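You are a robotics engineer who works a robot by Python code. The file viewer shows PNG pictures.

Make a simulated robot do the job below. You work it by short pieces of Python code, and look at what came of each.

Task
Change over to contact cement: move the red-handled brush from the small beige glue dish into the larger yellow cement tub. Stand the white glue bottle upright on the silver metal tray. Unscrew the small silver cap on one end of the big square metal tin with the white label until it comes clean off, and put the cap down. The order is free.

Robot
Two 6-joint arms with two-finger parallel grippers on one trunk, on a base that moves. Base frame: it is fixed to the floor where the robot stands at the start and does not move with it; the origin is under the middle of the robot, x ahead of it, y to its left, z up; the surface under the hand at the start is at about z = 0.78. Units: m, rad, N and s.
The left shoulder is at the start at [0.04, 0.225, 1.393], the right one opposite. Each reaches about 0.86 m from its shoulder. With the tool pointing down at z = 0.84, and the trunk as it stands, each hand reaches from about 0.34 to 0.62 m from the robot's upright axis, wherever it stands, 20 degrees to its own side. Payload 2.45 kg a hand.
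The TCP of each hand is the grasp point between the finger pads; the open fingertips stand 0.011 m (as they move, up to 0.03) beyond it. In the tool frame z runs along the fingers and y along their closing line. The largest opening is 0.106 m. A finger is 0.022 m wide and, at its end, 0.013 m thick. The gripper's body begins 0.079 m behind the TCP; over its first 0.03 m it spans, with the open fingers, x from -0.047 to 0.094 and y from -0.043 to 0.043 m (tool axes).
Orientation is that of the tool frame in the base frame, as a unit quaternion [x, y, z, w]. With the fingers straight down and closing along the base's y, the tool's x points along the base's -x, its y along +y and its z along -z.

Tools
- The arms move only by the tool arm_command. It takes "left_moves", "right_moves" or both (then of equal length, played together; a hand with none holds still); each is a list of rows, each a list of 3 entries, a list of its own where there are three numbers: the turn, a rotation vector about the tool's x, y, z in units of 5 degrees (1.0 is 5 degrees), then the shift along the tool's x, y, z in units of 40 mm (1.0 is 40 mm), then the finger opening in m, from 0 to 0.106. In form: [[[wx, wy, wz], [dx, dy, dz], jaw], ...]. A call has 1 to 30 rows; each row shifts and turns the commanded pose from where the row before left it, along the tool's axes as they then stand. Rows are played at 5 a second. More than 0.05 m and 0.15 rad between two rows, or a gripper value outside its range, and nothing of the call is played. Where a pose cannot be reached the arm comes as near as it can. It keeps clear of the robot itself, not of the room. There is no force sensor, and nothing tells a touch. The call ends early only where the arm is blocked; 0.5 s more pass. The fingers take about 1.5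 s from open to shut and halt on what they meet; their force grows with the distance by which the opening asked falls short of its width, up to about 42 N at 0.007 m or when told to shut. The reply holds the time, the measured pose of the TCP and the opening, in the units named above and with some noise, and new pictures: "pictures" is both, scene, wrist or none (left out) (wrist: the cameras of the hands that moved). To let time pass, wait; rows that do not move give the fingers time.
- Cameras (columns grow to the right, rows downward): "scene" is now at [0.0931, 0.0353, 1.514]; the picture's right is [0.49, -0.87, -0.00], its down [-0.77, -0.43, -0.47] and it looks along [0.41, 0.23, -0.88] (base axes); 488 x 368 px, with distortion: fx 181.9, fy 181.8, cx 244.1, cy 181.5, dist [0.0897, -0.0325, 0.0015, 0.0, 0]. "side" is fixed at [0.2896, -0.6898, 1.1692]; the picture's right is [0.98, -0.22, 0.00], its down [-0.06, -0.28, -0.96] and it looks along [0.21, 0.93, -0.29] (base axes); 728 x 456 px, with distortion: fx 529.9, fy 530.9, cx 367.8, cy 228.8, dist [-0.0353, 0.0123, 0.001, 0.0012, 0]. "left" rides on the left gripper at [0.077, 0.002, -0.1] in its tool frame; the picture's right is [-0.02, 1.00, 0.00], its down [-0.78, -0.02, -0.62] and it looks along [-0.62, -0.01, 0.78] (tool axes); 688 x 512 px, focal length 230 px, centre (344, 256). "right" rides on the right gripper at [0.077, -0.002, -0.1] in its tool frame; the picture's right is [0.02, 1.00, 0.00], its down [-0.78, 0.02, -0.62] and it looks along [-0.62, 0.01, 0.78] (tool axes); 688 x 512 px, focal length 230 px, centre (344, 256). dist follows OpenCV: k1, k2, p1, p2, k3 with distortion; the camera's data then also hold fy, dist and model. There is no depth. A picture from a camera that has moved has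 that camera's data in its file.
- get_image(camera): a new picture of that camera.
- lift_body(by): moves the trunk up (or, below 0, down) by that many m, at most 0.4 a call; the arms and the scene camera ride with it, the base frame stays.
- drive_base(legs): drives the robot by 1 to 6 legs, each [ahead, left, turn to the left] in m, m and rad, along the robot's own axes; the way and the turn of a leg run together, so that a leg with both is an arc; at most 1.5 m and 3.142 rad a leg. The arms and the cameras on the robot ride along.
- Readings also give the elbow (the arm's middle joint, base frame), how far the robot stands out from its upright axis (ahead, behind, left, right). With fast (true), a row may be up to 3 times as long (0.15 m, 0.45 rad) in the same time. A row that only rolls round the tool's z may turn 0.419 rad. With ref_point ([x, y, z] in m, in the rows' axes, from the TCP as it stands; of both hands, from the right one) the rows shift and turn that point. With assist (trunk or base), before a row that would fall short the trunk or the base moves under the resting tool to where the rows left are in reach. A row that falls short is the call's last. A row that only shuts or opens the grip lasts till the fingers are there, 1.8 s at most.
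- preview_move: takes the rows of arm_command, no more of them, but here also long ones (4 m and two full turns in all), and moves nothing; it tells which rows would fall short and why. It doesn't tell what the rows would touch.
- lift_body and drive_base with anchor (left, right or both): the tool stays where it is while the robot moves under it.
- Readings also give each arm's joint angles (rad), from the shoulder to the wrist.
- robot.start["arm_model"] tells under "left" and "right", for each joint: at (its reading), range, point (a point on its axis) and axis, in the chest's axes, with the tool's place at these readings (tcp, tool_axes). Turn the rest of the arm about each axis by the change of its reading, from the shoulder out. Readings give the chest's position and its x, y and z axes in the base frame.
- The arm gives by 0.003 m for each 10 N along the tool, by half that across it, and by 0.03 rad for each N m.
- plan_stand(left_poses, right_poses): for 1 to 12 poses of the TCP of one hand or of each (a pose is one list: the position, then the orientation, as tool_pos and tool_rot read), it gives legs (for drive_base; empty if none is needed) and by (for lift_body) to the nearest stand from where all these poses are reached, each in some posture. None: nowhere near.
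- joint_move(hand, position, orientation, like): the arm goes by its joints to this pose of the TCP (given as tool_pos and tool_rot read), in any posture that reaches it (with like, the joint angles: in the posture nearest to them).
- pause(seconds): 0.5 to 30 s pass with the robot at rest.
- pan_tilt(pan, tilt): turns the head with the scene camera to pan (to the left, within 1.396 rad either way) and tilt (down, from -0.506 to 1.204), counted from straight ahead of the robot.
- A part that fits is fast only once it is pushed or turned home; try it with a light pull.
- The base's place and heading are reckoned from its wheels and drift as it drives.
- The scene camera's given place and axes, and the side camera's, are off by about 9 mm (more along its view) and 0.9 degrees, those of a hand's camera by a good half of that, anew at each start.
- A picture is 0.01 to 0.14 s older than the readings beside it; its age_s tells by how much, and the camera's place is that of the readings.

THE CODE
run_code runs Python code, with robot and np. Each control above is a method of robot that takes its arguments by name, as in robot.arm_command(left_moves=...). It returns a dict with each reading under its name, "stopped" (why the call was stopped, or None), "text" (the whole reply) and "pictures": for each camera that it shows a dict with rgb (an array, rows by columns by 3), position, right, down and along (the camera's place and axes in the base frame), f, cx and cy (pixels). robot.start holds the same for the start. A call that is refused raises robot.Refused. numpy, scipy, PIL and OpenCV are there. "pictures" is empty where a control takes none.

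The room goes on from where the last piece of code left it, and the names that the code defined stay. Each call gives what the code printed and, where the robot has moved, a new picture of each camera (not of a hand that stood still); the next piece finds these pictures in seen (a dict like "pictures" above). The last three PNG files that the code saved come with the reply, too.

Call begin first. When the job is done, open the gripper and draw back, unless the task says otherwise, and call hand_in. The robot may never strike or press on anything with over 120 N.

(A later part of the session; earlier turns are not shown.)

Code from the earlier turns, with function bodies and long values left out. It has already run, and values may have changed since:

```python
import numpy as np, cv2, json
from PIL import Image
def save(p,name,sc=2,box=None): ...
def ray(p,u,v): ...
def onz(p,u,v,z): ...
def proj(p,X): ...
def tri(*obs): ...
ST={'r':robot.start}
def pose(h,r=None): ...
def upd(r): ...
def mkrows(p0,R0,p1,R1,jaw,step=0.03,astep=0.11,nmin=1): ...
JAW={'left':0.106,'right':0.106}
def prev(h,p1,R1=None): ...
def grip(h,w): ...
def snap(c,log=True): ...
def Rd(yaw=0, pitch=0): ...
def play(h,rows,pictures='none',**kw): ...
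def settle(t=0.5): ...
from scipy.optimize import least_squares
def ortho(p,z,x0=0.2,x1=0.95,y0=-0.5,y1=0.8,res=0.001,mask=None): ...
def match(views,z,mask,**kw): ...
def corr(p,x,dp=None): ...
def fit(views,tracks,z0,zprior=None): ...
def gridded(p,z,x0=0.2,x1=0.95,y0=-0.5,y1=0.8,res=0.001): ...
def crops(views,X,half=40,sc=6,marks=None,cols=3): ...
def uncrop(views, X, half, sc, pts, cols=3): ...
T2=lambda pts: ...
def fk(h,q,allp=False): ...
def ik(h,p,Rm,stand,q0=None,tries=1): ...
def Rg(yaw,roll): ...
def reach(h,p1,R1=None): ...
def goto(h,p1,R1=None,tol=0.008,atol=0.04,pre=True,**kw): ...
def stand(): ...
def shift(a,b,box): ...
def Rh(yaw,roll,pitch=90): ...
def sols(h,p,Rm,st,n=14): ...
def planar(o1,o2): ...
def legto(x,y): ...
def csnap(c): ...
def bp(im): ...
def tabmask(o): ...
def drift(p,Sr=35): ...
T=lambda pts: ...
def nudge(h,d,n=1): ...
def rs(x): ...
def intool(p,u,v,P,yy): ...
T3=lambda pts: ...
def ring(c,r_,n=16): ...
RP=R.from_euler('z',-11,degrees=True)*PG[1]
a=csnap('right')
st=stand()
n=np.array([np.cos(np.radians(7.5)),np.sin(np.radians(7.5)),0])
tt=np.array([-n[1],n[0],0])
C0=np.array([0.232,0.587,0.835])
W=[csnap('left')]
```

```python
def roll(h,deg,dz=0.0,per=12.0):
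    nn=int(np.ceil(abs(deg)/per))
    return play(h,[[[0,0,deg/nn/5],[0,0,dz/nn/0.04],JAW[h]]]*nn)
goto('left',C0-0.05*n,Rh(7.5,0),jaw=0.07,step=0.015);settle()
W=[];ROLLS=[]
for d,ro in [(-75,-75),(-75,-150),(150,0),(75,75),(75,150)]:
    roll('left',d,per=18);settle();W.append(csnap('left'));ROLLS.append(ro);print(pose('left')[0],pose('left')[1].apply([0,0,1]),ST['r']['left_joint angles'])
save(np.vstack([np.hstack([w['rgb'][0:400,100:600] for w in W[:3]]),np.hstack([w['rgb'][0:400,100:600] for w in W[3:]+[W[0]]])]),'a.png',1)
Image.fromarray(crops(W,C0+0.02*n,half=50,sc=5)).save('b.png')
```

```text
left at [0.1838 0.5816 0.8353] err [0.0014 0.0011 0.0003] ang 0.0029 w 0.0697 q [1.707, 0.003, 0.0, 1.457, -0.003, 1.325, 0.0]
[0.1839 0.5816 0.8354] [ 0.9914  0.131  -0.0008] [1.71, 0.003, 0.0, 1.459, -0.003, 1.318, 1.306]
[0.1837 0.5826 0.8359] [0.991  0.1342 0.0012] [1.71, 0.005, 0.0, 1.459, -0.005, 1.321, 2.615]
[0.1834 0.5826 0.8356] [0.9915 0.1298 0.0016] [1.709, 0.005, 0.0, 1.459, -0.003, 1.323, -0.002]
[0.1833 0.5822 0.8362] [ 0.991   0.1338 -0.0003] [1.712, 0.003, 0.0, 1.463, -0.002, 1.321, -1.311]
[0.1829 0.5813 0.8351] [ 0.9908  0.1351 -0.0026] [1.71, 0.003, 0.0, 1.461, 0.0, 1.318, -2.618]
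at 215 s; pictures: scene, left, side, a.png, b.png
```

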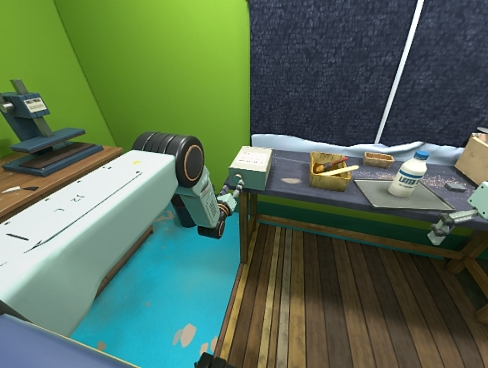

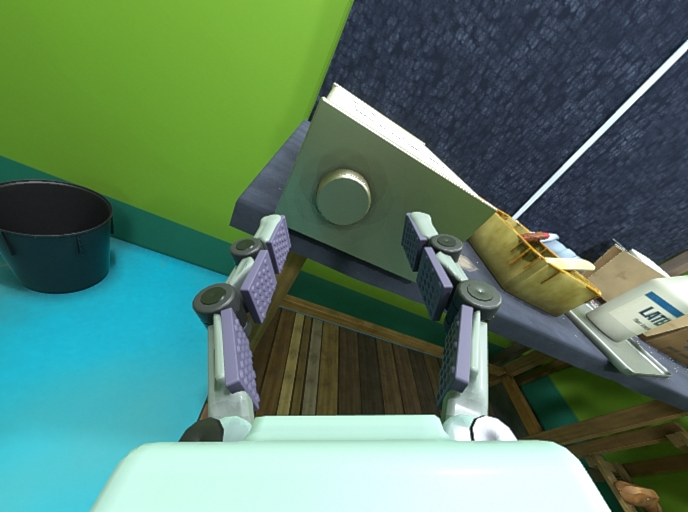

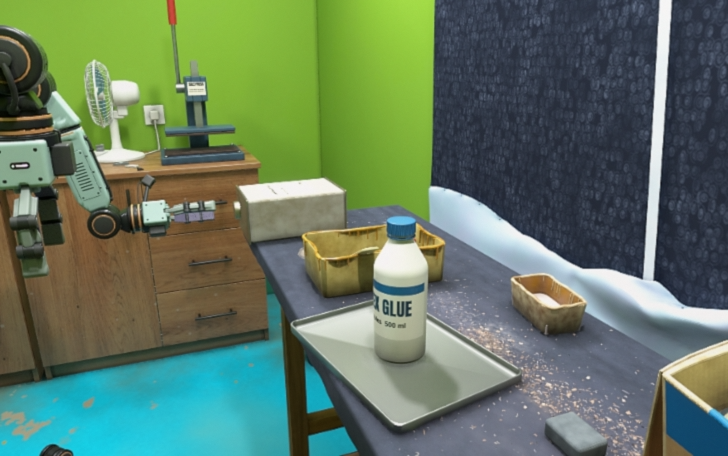

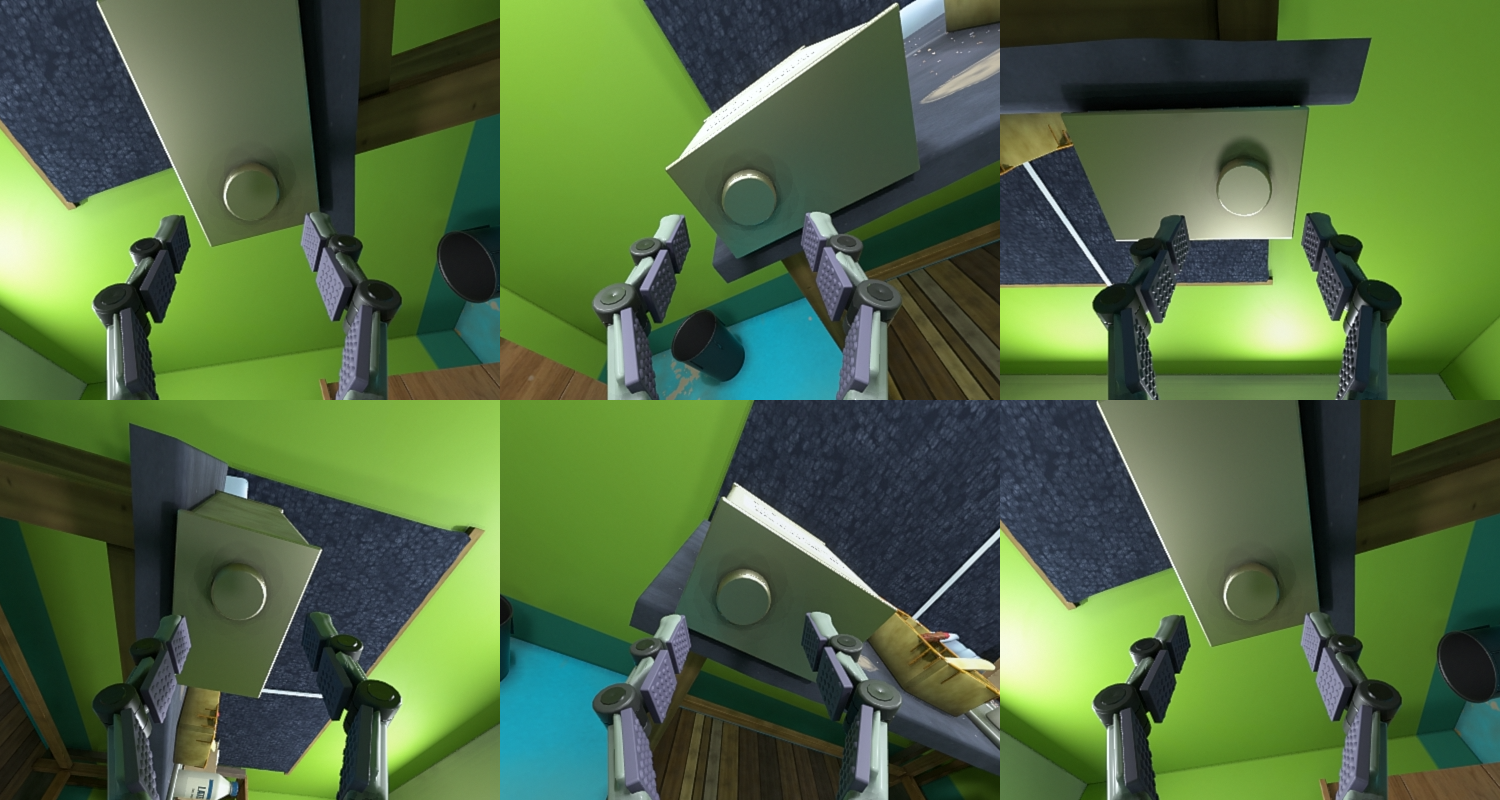

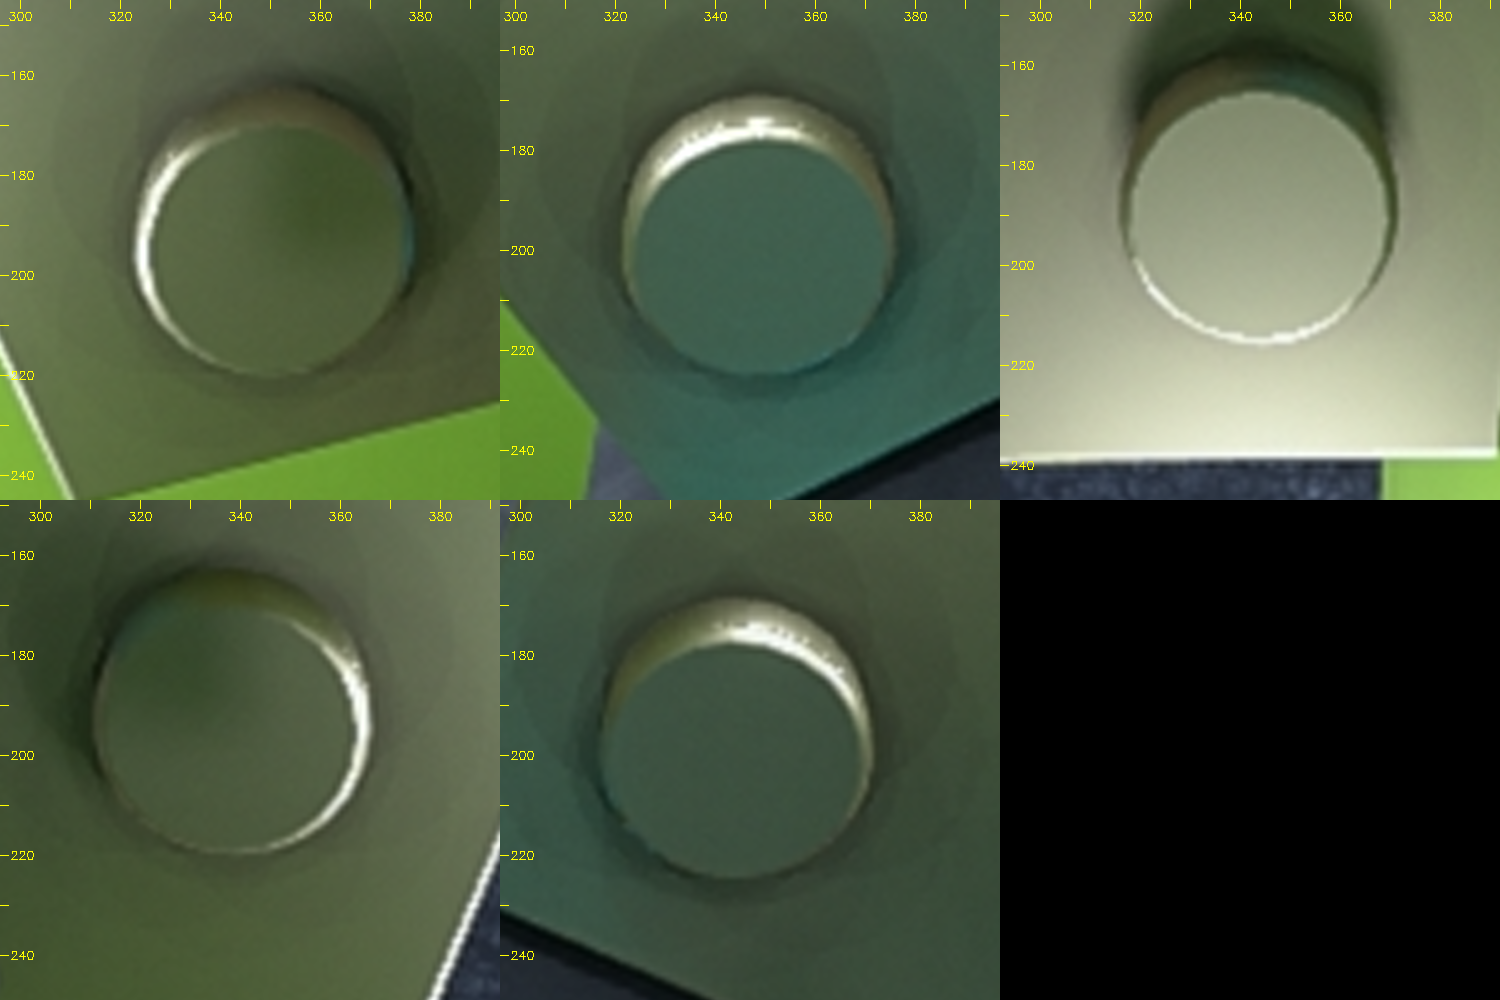

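```python
edge=[(275,126),(270,373),(150,250),(400,250),(762,140),(760,373),(635,260),(885,255),(1260,93),(1260,340),(1131,220),(1388,215),(235,607),(232,853),(104,728),(358,730),(740,643),(738,878),(610,762),(866,760)]
ob=uncrop(W,C0+0.02*n,50,5,edge)
def rs(x):
    out=[]
    for p,u,v in ob:
        o,d=ray(p,u,v);X=o+d*((x[:3]-o)@n)/(d@n);out.append(np.linalg.norm(X-x[:3])-x[3])
    return np.array(out)*1000
so=least_squares(rs,np.r_[C0+0.02*n,0.018],x_scale=0.001);print('cap face',so.x,so.fun.round(2))
CAPF=so.x[:3].copy()
w=lambda i,x,y:(W[i],x%500+100,y%400)
cs={'top-left':[w(0,212,245),w(1,667,168),w(2,1292,238),w(3,321,549),w(4,724,497)],
    'bot-left':[w(1,737,257),w(2,1308,107),w(3,179,510)],
    'top-right':[w(1,898,7),w(2,1116,240),w(3,261,696),w(4,896,608)],
    'bot-right':[w(1,918,170),w(2,1063,114)]}
K={}
for k,o in cs.items():
    K[k],e=tri(*o);print(k,K[k],e,'depth from cap face',(K[k]-CAPF)@n,'lat',(K[k]-CAPF)@tt)
d=(K['top-left']-K['top-right'])+(K['bot-left']-K['bot-right']);print('yaw',np.degrees(np.arctan2(-d[0],d[1])))
ob2=uncrop(W,C0+0.02*n,50,5,[(277,87),(762,96),(1260,57),(235,568),(740,598)])
for p,u,v in ob2:
    o,dd=ray(p,u,v)
    ts=np.linspace(0.1,0.25,1501);X=o+ts[:,None]*dd-CAPF;ax=X@n;rad=np.linalg.norm(X-ax[:,None]*n,axis=1)
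    i=np.argmax(rad<0.0195);print('side visible to',ax[i].round(4),end='; ')
```

```text
cap face [0.252  0.5907 0.8315 0.0196] [-0.75  1.4  -0.84 -0.26  0.77 -0.97 -0.95  0.77  0.33 -0.51 -0.96  0.71  0.51  0.19 -0.03 -0.13 -0.26  0.42 -0.58  1.16]
top-left [0.2615 0.6361 0.8835] [0.0016, 0.002, 0.0016, 0.0007, 0.0014] depth from cap face 0.015370180778962501 lat 0.04377832369104906
bot-left [0.2636 0.637  0.7794] [0.0007, 0.001, 0.0004] depth from cap face 0.01758835243495282 lat 0.04439249181205292
top-right [0.285  0.4701 0.884 ] [0.0029, 0.0003, 0.0028, 0.0007] depth from cap face 0.017035133645962434 lat -0.12387487839544029
bot-right [0.2864 0.4701 0.7794] [0.0011, 0.0011] depth from cap face 0.01839829460060809 lat -0.12410616149291699
yaw 7.9218286342639095
side visible to 0.0163; side visible to 0.0227; side visible to 0.0193; side visible to 0.0207; side visible to 0.0198;
at 215 s; pictures: none, as the robot has not moved
```

```python
YAW=7.8;n=np.array([np.cos(np.radians(YAW)),np.sin(np.radians(YAW)),0]);tt=np.array([-n[1],n[0],0])
def offs(h='left'):
    p,Rm=pose(h);d=p-CAPF;z=Rm.apply([0,0,1])
    return 'ax %.4f lat %.4f up %.4f | tilt lat %.3f up %.3f | w %.4f q7 %.2f'%(d@n,d@tt,d[2],z@tt,z[2],ST['r'][h+'_gripper_width'],ST['r'][h+'_joint angles'][6])
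goto('left',CAPF-0.045*n,Rh(YAW,163),jaw=0.056,step=0.01);settle();print(offs())
goto('left',CAPF-0.027*n,Rh(YAW,163),step=0.006);settle();print(offs());a0=csnap('left')
goto('left',CAPF-0.0175*n,Rh(YAW,163),step=0.004);settle();print(offs());a1=csnap('left');SD0=snap('side')
save(np.hstack([i['rgb'][140:320,260:430] for i in (a0,a1)]),'a.png',4);save(SD0,'b.png',9,(170,165,290,250))
```

```text
left at [0.2065 0.5846 0.8323] err [-0.0009 -0.      0.0008] ang 0.0053 w 0.0556 q [1.67, 0.002, 0.0, 1.339, 0.002, 1.239, -2.843]
ax -0.0460 lat 0.0001 up 0.0006 | tilt lat -0.003 up -0.001 | w 0.0556 q7 -2.84
left at [0.2263 0.5873 0.8315] err [0.0011 0.0002 0.    ] ang 0.0067 w 0.0556 q [1.639, 0.002, 0.0, 1.239, 0.003, 1.168, -2.85]
ax -0.0261 lat 0.0000 up -0.0002 | tilt lat -0.001 up -0.003 | w 0.0556 q7 -2.85
left at [0.2345 0.5866 0.833 ] err [-0.0001 -0.0018  0.0015] ang 0.0087 w 0.0556 q [1.616, 0.002, 0.0, 1.185, 0.003, 1.147, -2.845]
ax -0.0179 lat -0.0017 up 0.0013 | tilt lat 0.001 up 0.007 | w 0.0556 q7 -2.85
at 220 s; pictures: scene, left, side, a.png, b.png
```

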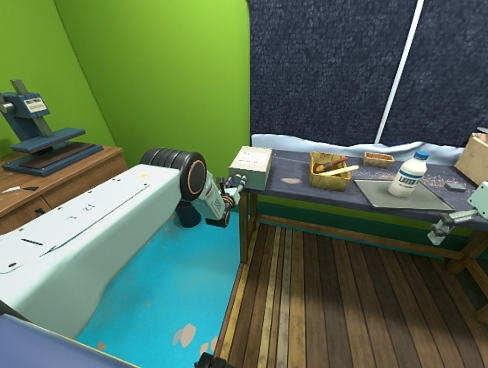

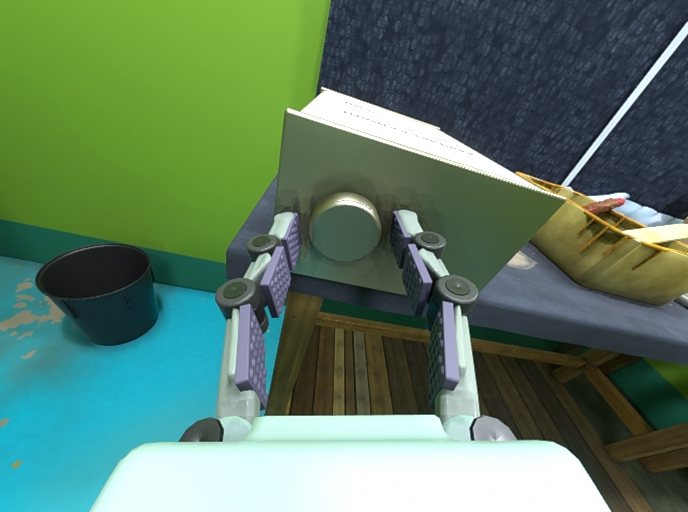

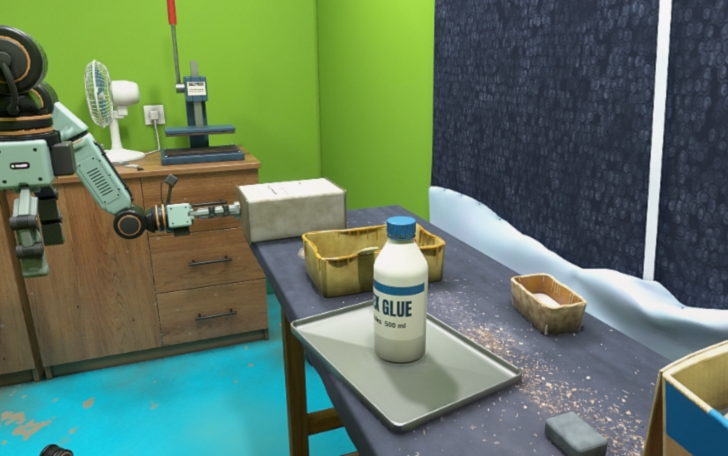

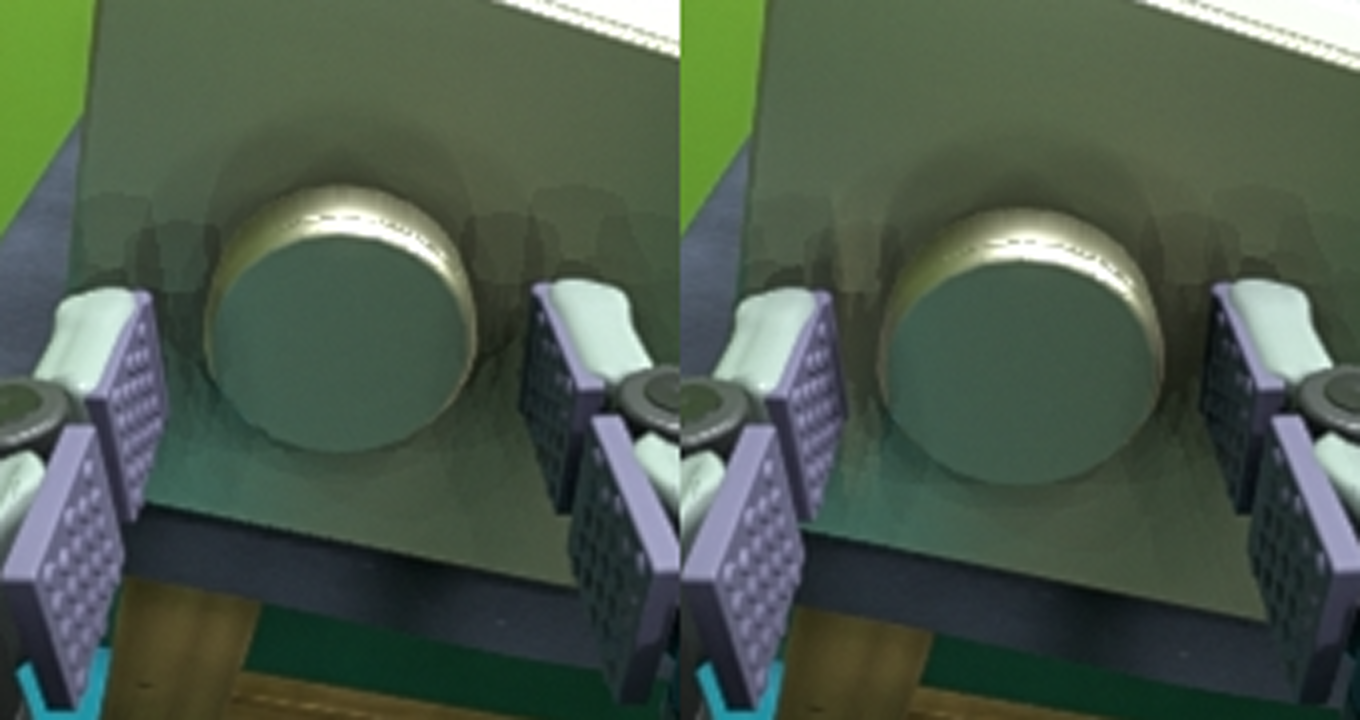

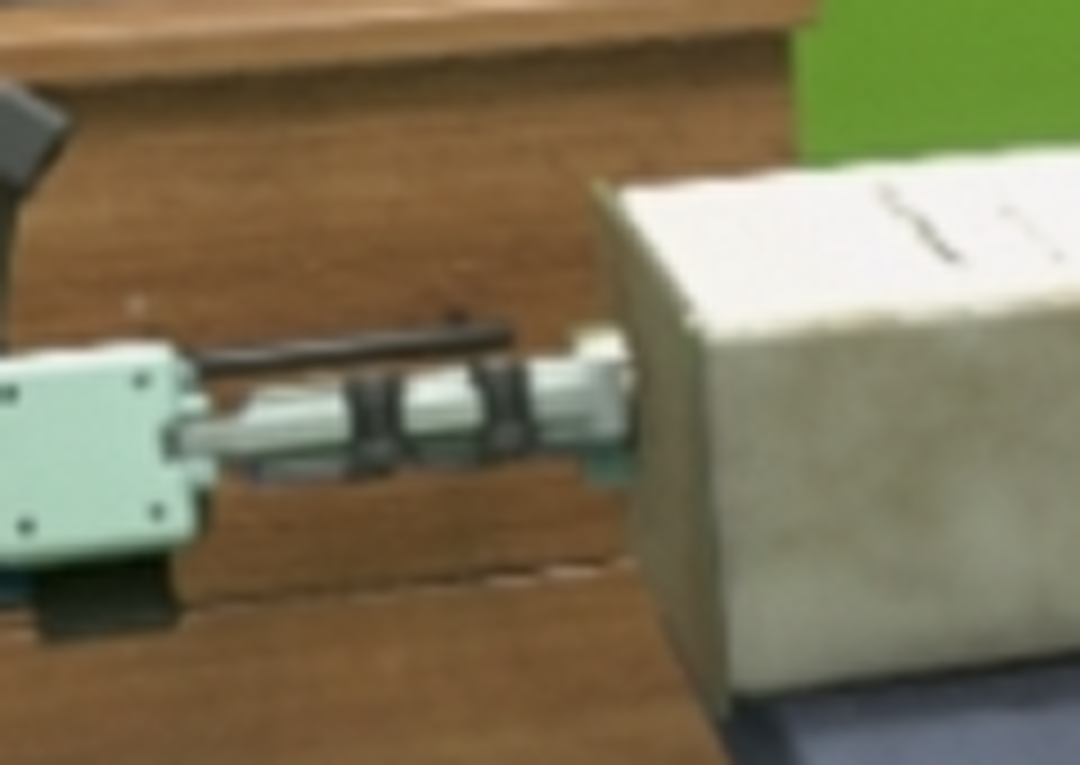

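```python
nudge('left',0.0015*n+0.001*tt+np.array([0,0,-0.0008]));print(offs())
grip('left',0.045);grip('left',0.0);settle();print(offs())
a0=csnap('left');TB_=(250,178,350,225)
print('tin',shift(SD0,snap('side'),TB_))
for k in range(2):
    roll('left',-10,per=3.4);print(offs(),'tin',shift(SD0,snap('side'),TB_))
a1=csnap('left')
save(np.hstack([i['rgb'][60:320,220:590] for i in (a0,a1)]),'a.png',2);save(snap('side'),'b.png',7,(190,165,360,255))
```

```text
left [0.2365 0.5887 0.8302] 0.0556
ax -0.0156 lat 0.0001 up -0.0013 | tilt lat -0.002 up 0.007 | w 0.0556 q7 -2.84
left width 0.0445
left width 0.0423
ax -0.0166 lat -0.0002 up -0.0005 | tilt lat -0.006 up 0.009 | w 0.0423 q7 -2.84
tin (1.0, array([-0.0154,  0.0102], dtype=float32), -0.01)
ax -0.0168 lat -0.0004 up -0.0004 | tilt lat -0.005 up 0.007 | w 0.0423 q7 -2.69 tin (1.0, array([-0.0046,  0.0029], dtype=float32), -0.01)
ax -0.0169 lat -0.0002 up -0.0004 | tilt lat -0.005 up 0.006 | w 0.0423 q7 -2.51 tin (1.0, array([-0.0112,  0.0123], dtype=float32), -0.02)
at 224 s; pictures: scene, left, side, a.png, b.png
```

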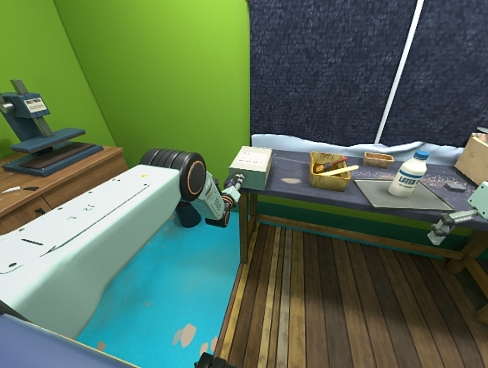

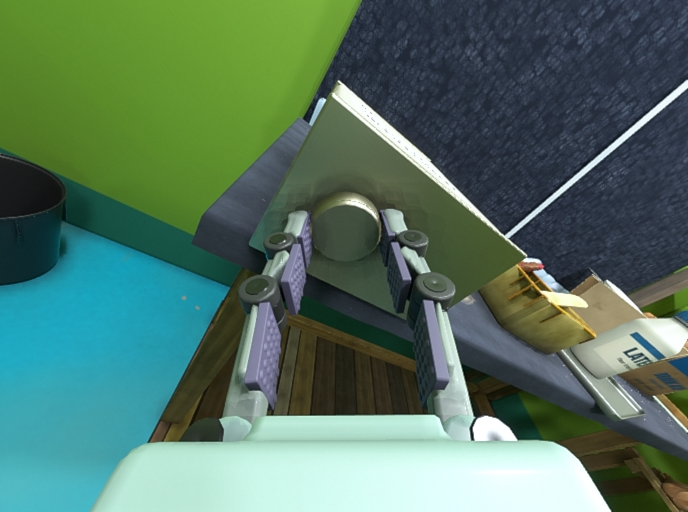

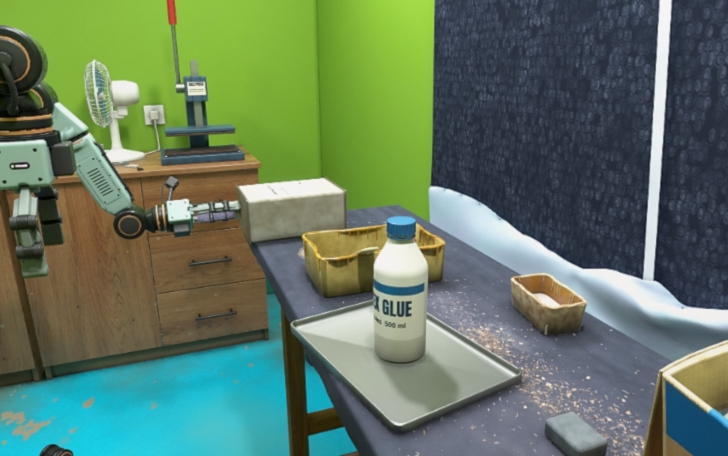

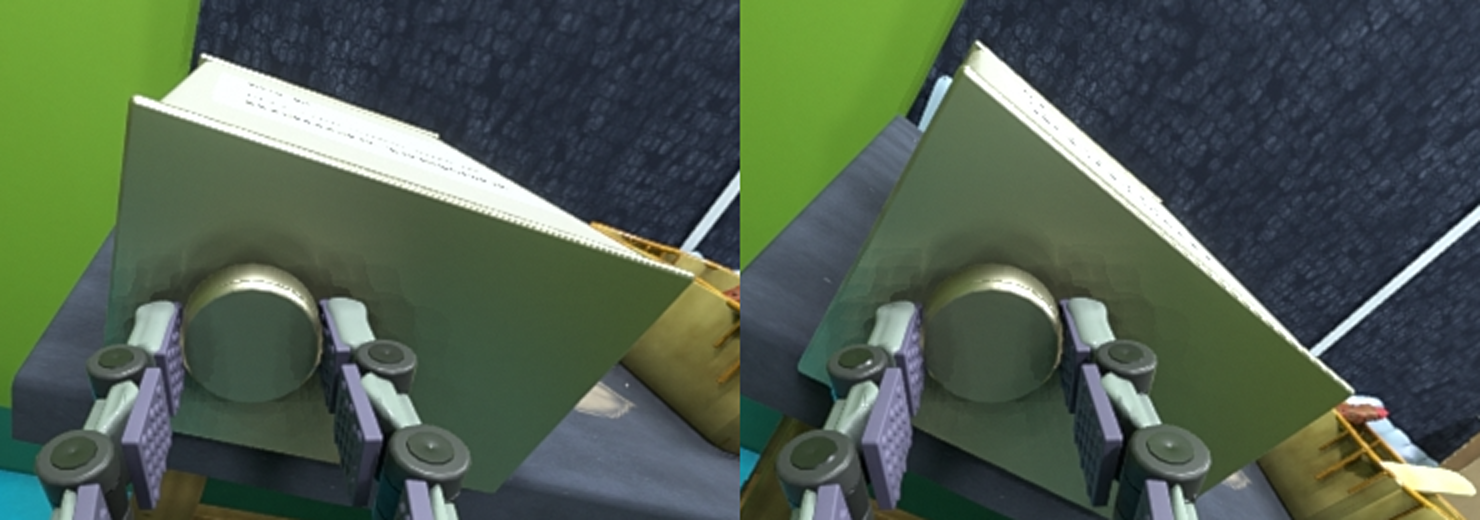

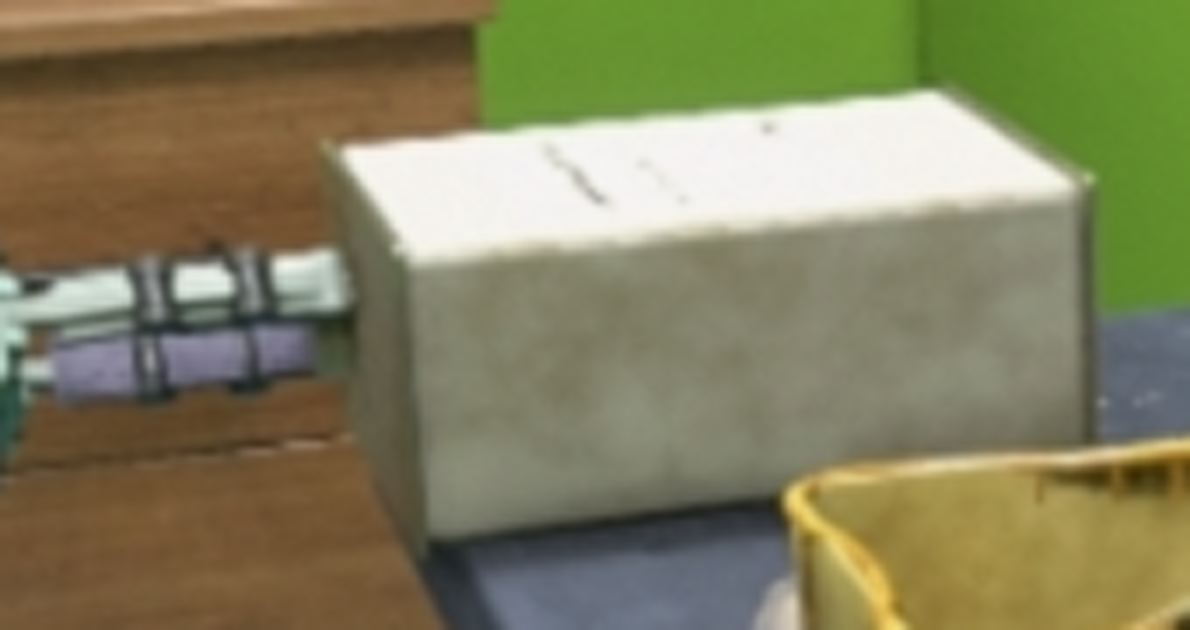

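```python
def stroke(total,part=60,back=0.003,log=None):
    done=0
    while done<total-1:
        d=min(part,total-done)
        r=roll('left',-d,dz=-back*d/360,per=7.5);done+=d
        sh=shift(SD0,snap('side'),TB_);print(done,offs(),'tin',sh)
        if log is not None: log.append(csnap('left'))
        if r.get('stopped') or np.abs(sh[1]).max()>1.5 or abs(sh[2])>1.0: print('halt');return False
    return True
LG=[]
stroke(305,log=LG)
save(np.vstack([np.hstack([i['rgb'][150:300,270:420] for i in LG[k:k+3]]) for k in (0,3) if len(LG)>=k+3]),'a.png',3.3);save(snap('side'),'b.png',7,(190,165,360,255))
```

```text
60 ax -0.0186 lat 0.0004 up -0.0009 | tilt lat -0.005 up 0.010 | w 0.0423 q7 -1.45 tin (1.0, array([-0.0112, -0.0108], dtype=float32), 0.0)
120 ax -0.0186 lat 0.0000 up -0.0014 | tilt lat 0.004 up 0.008 | w 0.0423 q7 -0.41 tin (1.0, array([-0.0161,  0.0033], dtype=float32), -0.01)
180 ax -0.0191 lat -0.0000 up -0.0015 | tilt lat 0.003 up 0.004 | w 0.0423 q7 0.64 tin (1.0, array([-0.0071, -0.0063], dtype=float32), -0.0)
240 ax -0.0199 lat 0.0010 up -0.0004 | tilt lat 0.003 up 0.006 | w 0.0423 q7 1.69 tin (1.0, array([ 0.0004, -0.0042], dtype=float32), -0.01)
300 ax -0.0204 lat 0.0013 up -0.0005 | tilt lat -0.000 up 0.006 | w 0.0423 q7 2.74 tin (1.0, array([-0.0269, -0.0069], dtype=float32), -0.01)
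305 ax -0.0202 lat 0.0013 up -0.0005 | tilt lat -0.006 up 0.004 | w 0.0423 q7 2.82 tin (1.0, array([-0.0158, -0.0241], dtype=float32), 0.0)
at 236 s; pictures: scene, left, side, a.png, b.png
```

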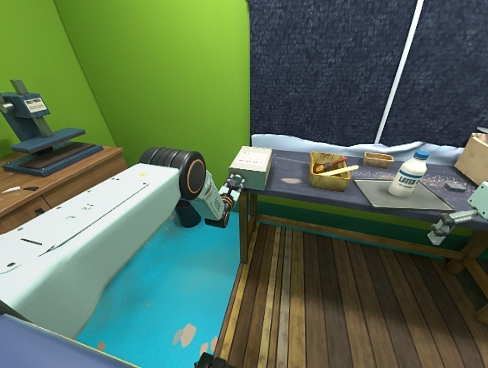

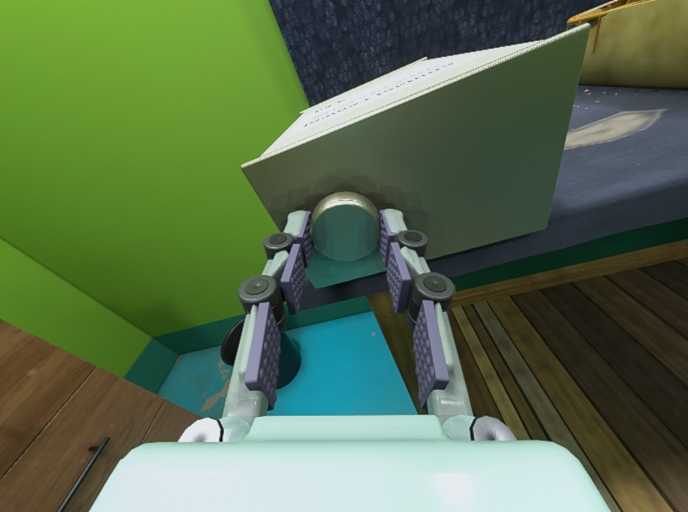

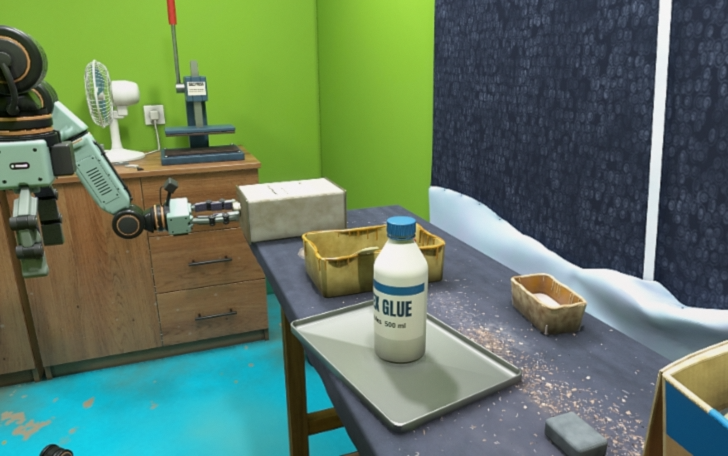

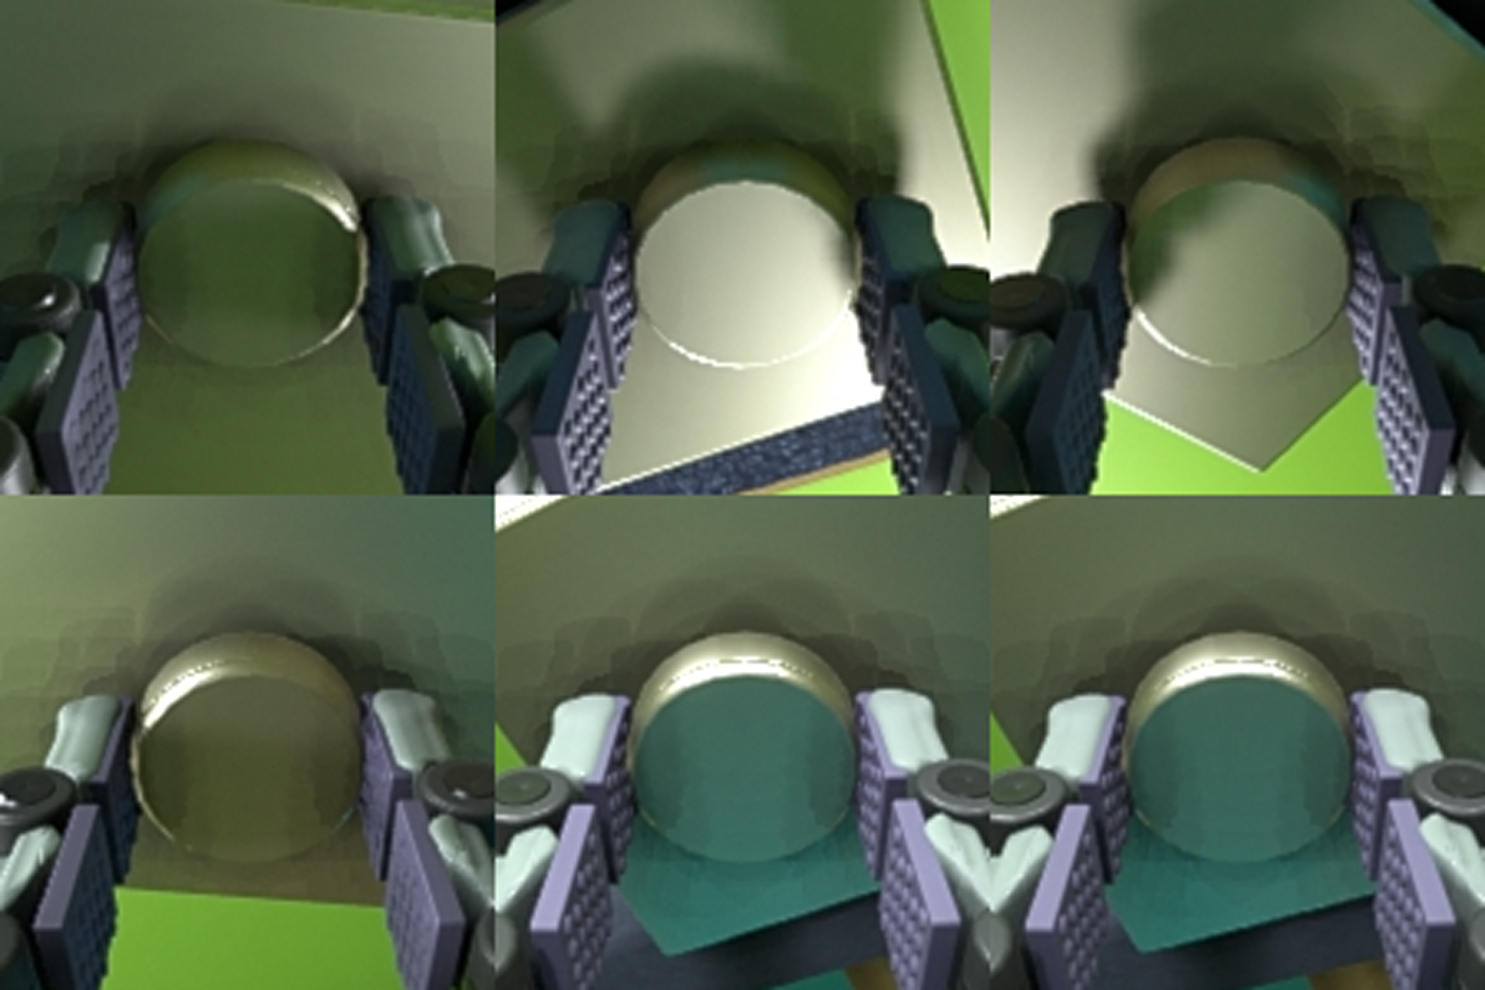

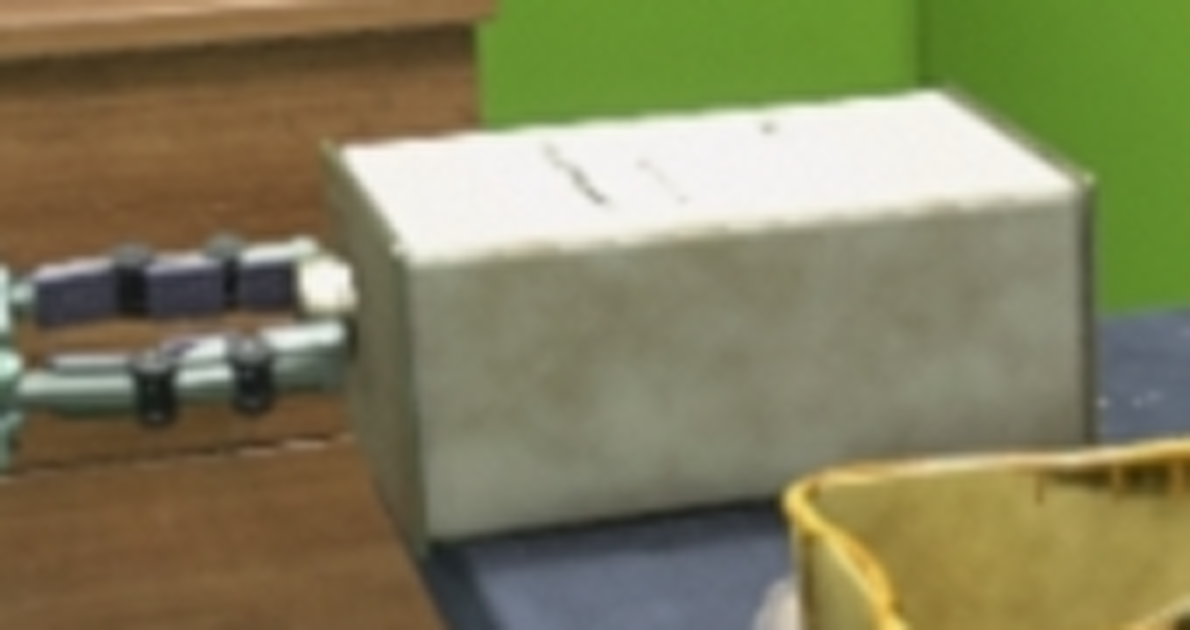

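```python
def axial(d,nn=3):
    return play('left',[[[0,0,0],[0,0,d/nn/0.04],JAW['left']]]*nn)
print(offs());a0=csnap('left')
for k in range(2):
    axial(-0.002,2);a1=csnap('left');print(offs(),'tin',shift(SD0,snap('side'),TB_),'cap in hand',shift(a0,a1,(315,185,378,265)),'tin in hand',shift(a0,a1,(235,120,330,180)))
save(np.hstack([i['rgb'][130:300,230:420] for i in (a0,a1)]),'a.png',3.5);save(snap('side'),'b.png',7,(190,165,360,255))
```

```text
ax -0.0202 lat 0.0013 up -0.0005 | tilt lat -0.006 up 0.004 | w 0.0423 q7 2.82
ax -0.0228 lat 0.0019 up -0.0008 | tilt lat -0.003 up 0.003 | w 0.0423 q7 2.82 tin (1.0, array([-0.0471, -0.0068], dtype=float32), -0.02) cap in hand (0.999, array([ 0.139, -0.107], dtype=float32), 0.12) tin in hand (0.997, array([ 2.2725, -1.261 ], dtype=float32), 0.33)
ax -0.0241 lat 0.0032 up -0.0014 | tilt lat -0.000 up 0.003 | w 0.0423 q7 2.82 tin (1.0, array([-0.0408,  0.0123], dtype=float32), -0.02) cap in hand (0.997, array([ 0.1358, -0.1829], dtype=float32), 0.09) tin in hand (0.997, array([ 3.1585, -1.6203], dtype=float32), 0.05)
at 238 s; pictures: scene, left, side, a.png, b.png
```

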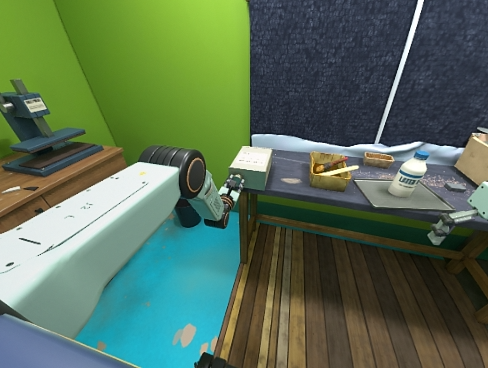

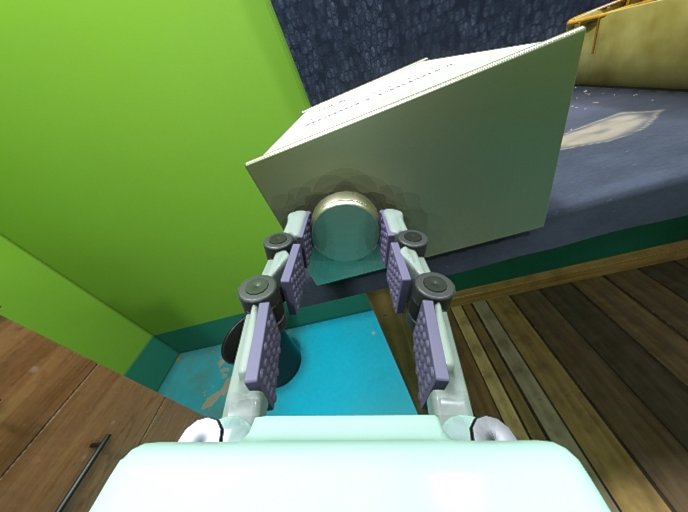

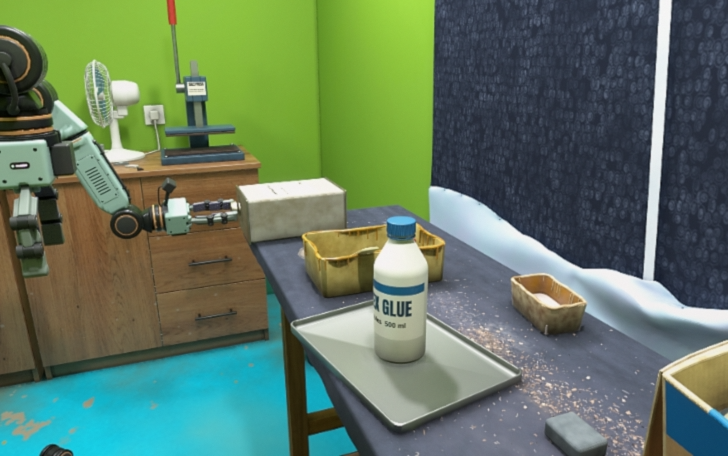

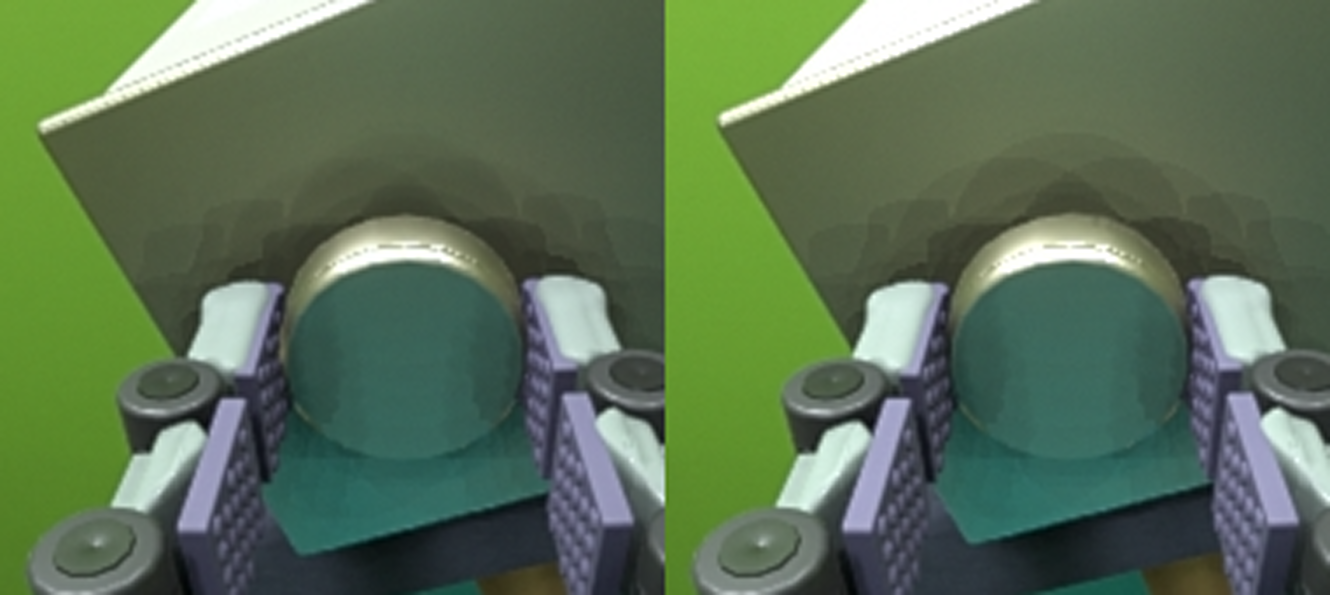

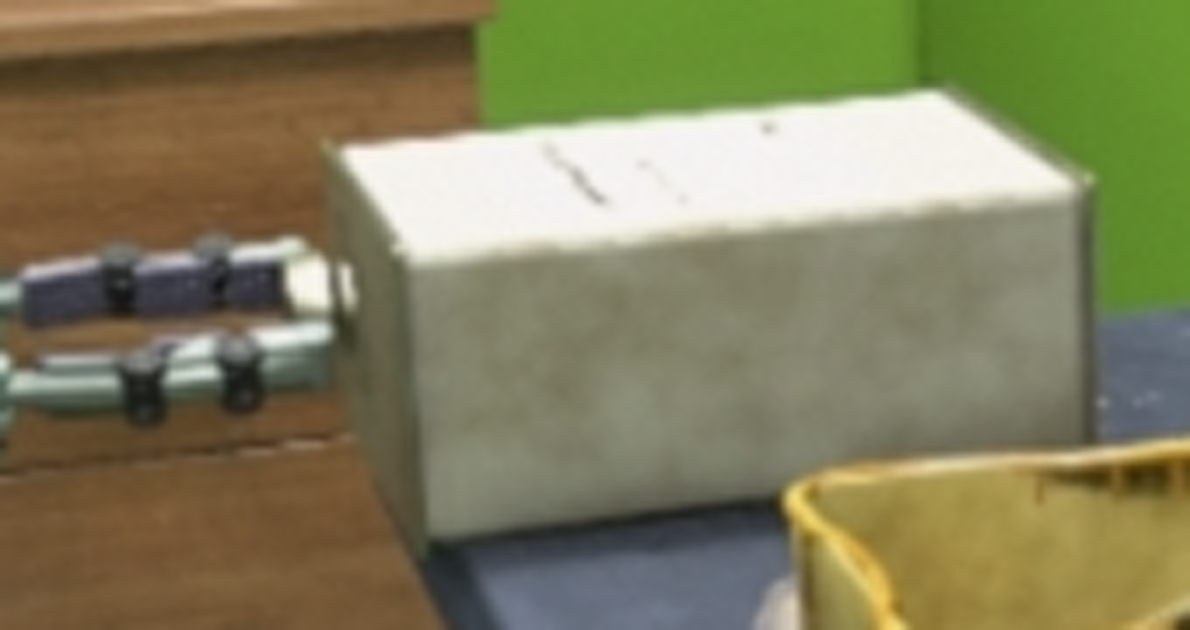

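```python
nudge('left',-0.012*n-0.002*tt,4);print(offs(),'tin',shift(SD0,snap('side'),TB_));a0=csnap('left');s0=snap('side')
nudge('left',-0.03*n,4);settle(1.0);print(offs(),'tin',shift(SD0,snap('side'),TB_));a1=csnap('left');s1=snap('side')
save(np.hstack([i['rgb'][100:300,230:450] for i in (a0,a1)]),'a.png',3.3);save(np.hstack([i['rgb'][170:290,180:280] for i in (s0,s1)]),'b.png',7)
```

```text
left [0.2159 0.5848 0.8312] 0.0423
ax -0.0365 lat -0.0010 up -0.0003 | tilt lat -0.000 up 0.003 | w 0.0423 q7 2.82 tin (1.0, array([-0.0495, -0.0173], dtype=float32), 0.01)
left [0.1857 0.5801 0.8311] 0.0423
ax -0.0669 lat -0.0013 up -0.0003 | tilt lat -0.002 up 0.003 | w 0.0423 q7 2.82 tin (1.0, array([-0.0214, -0.0152], dtype=float32), -0.01)
at 241 s; pictures: scene, left, side, a.png, b.png
```

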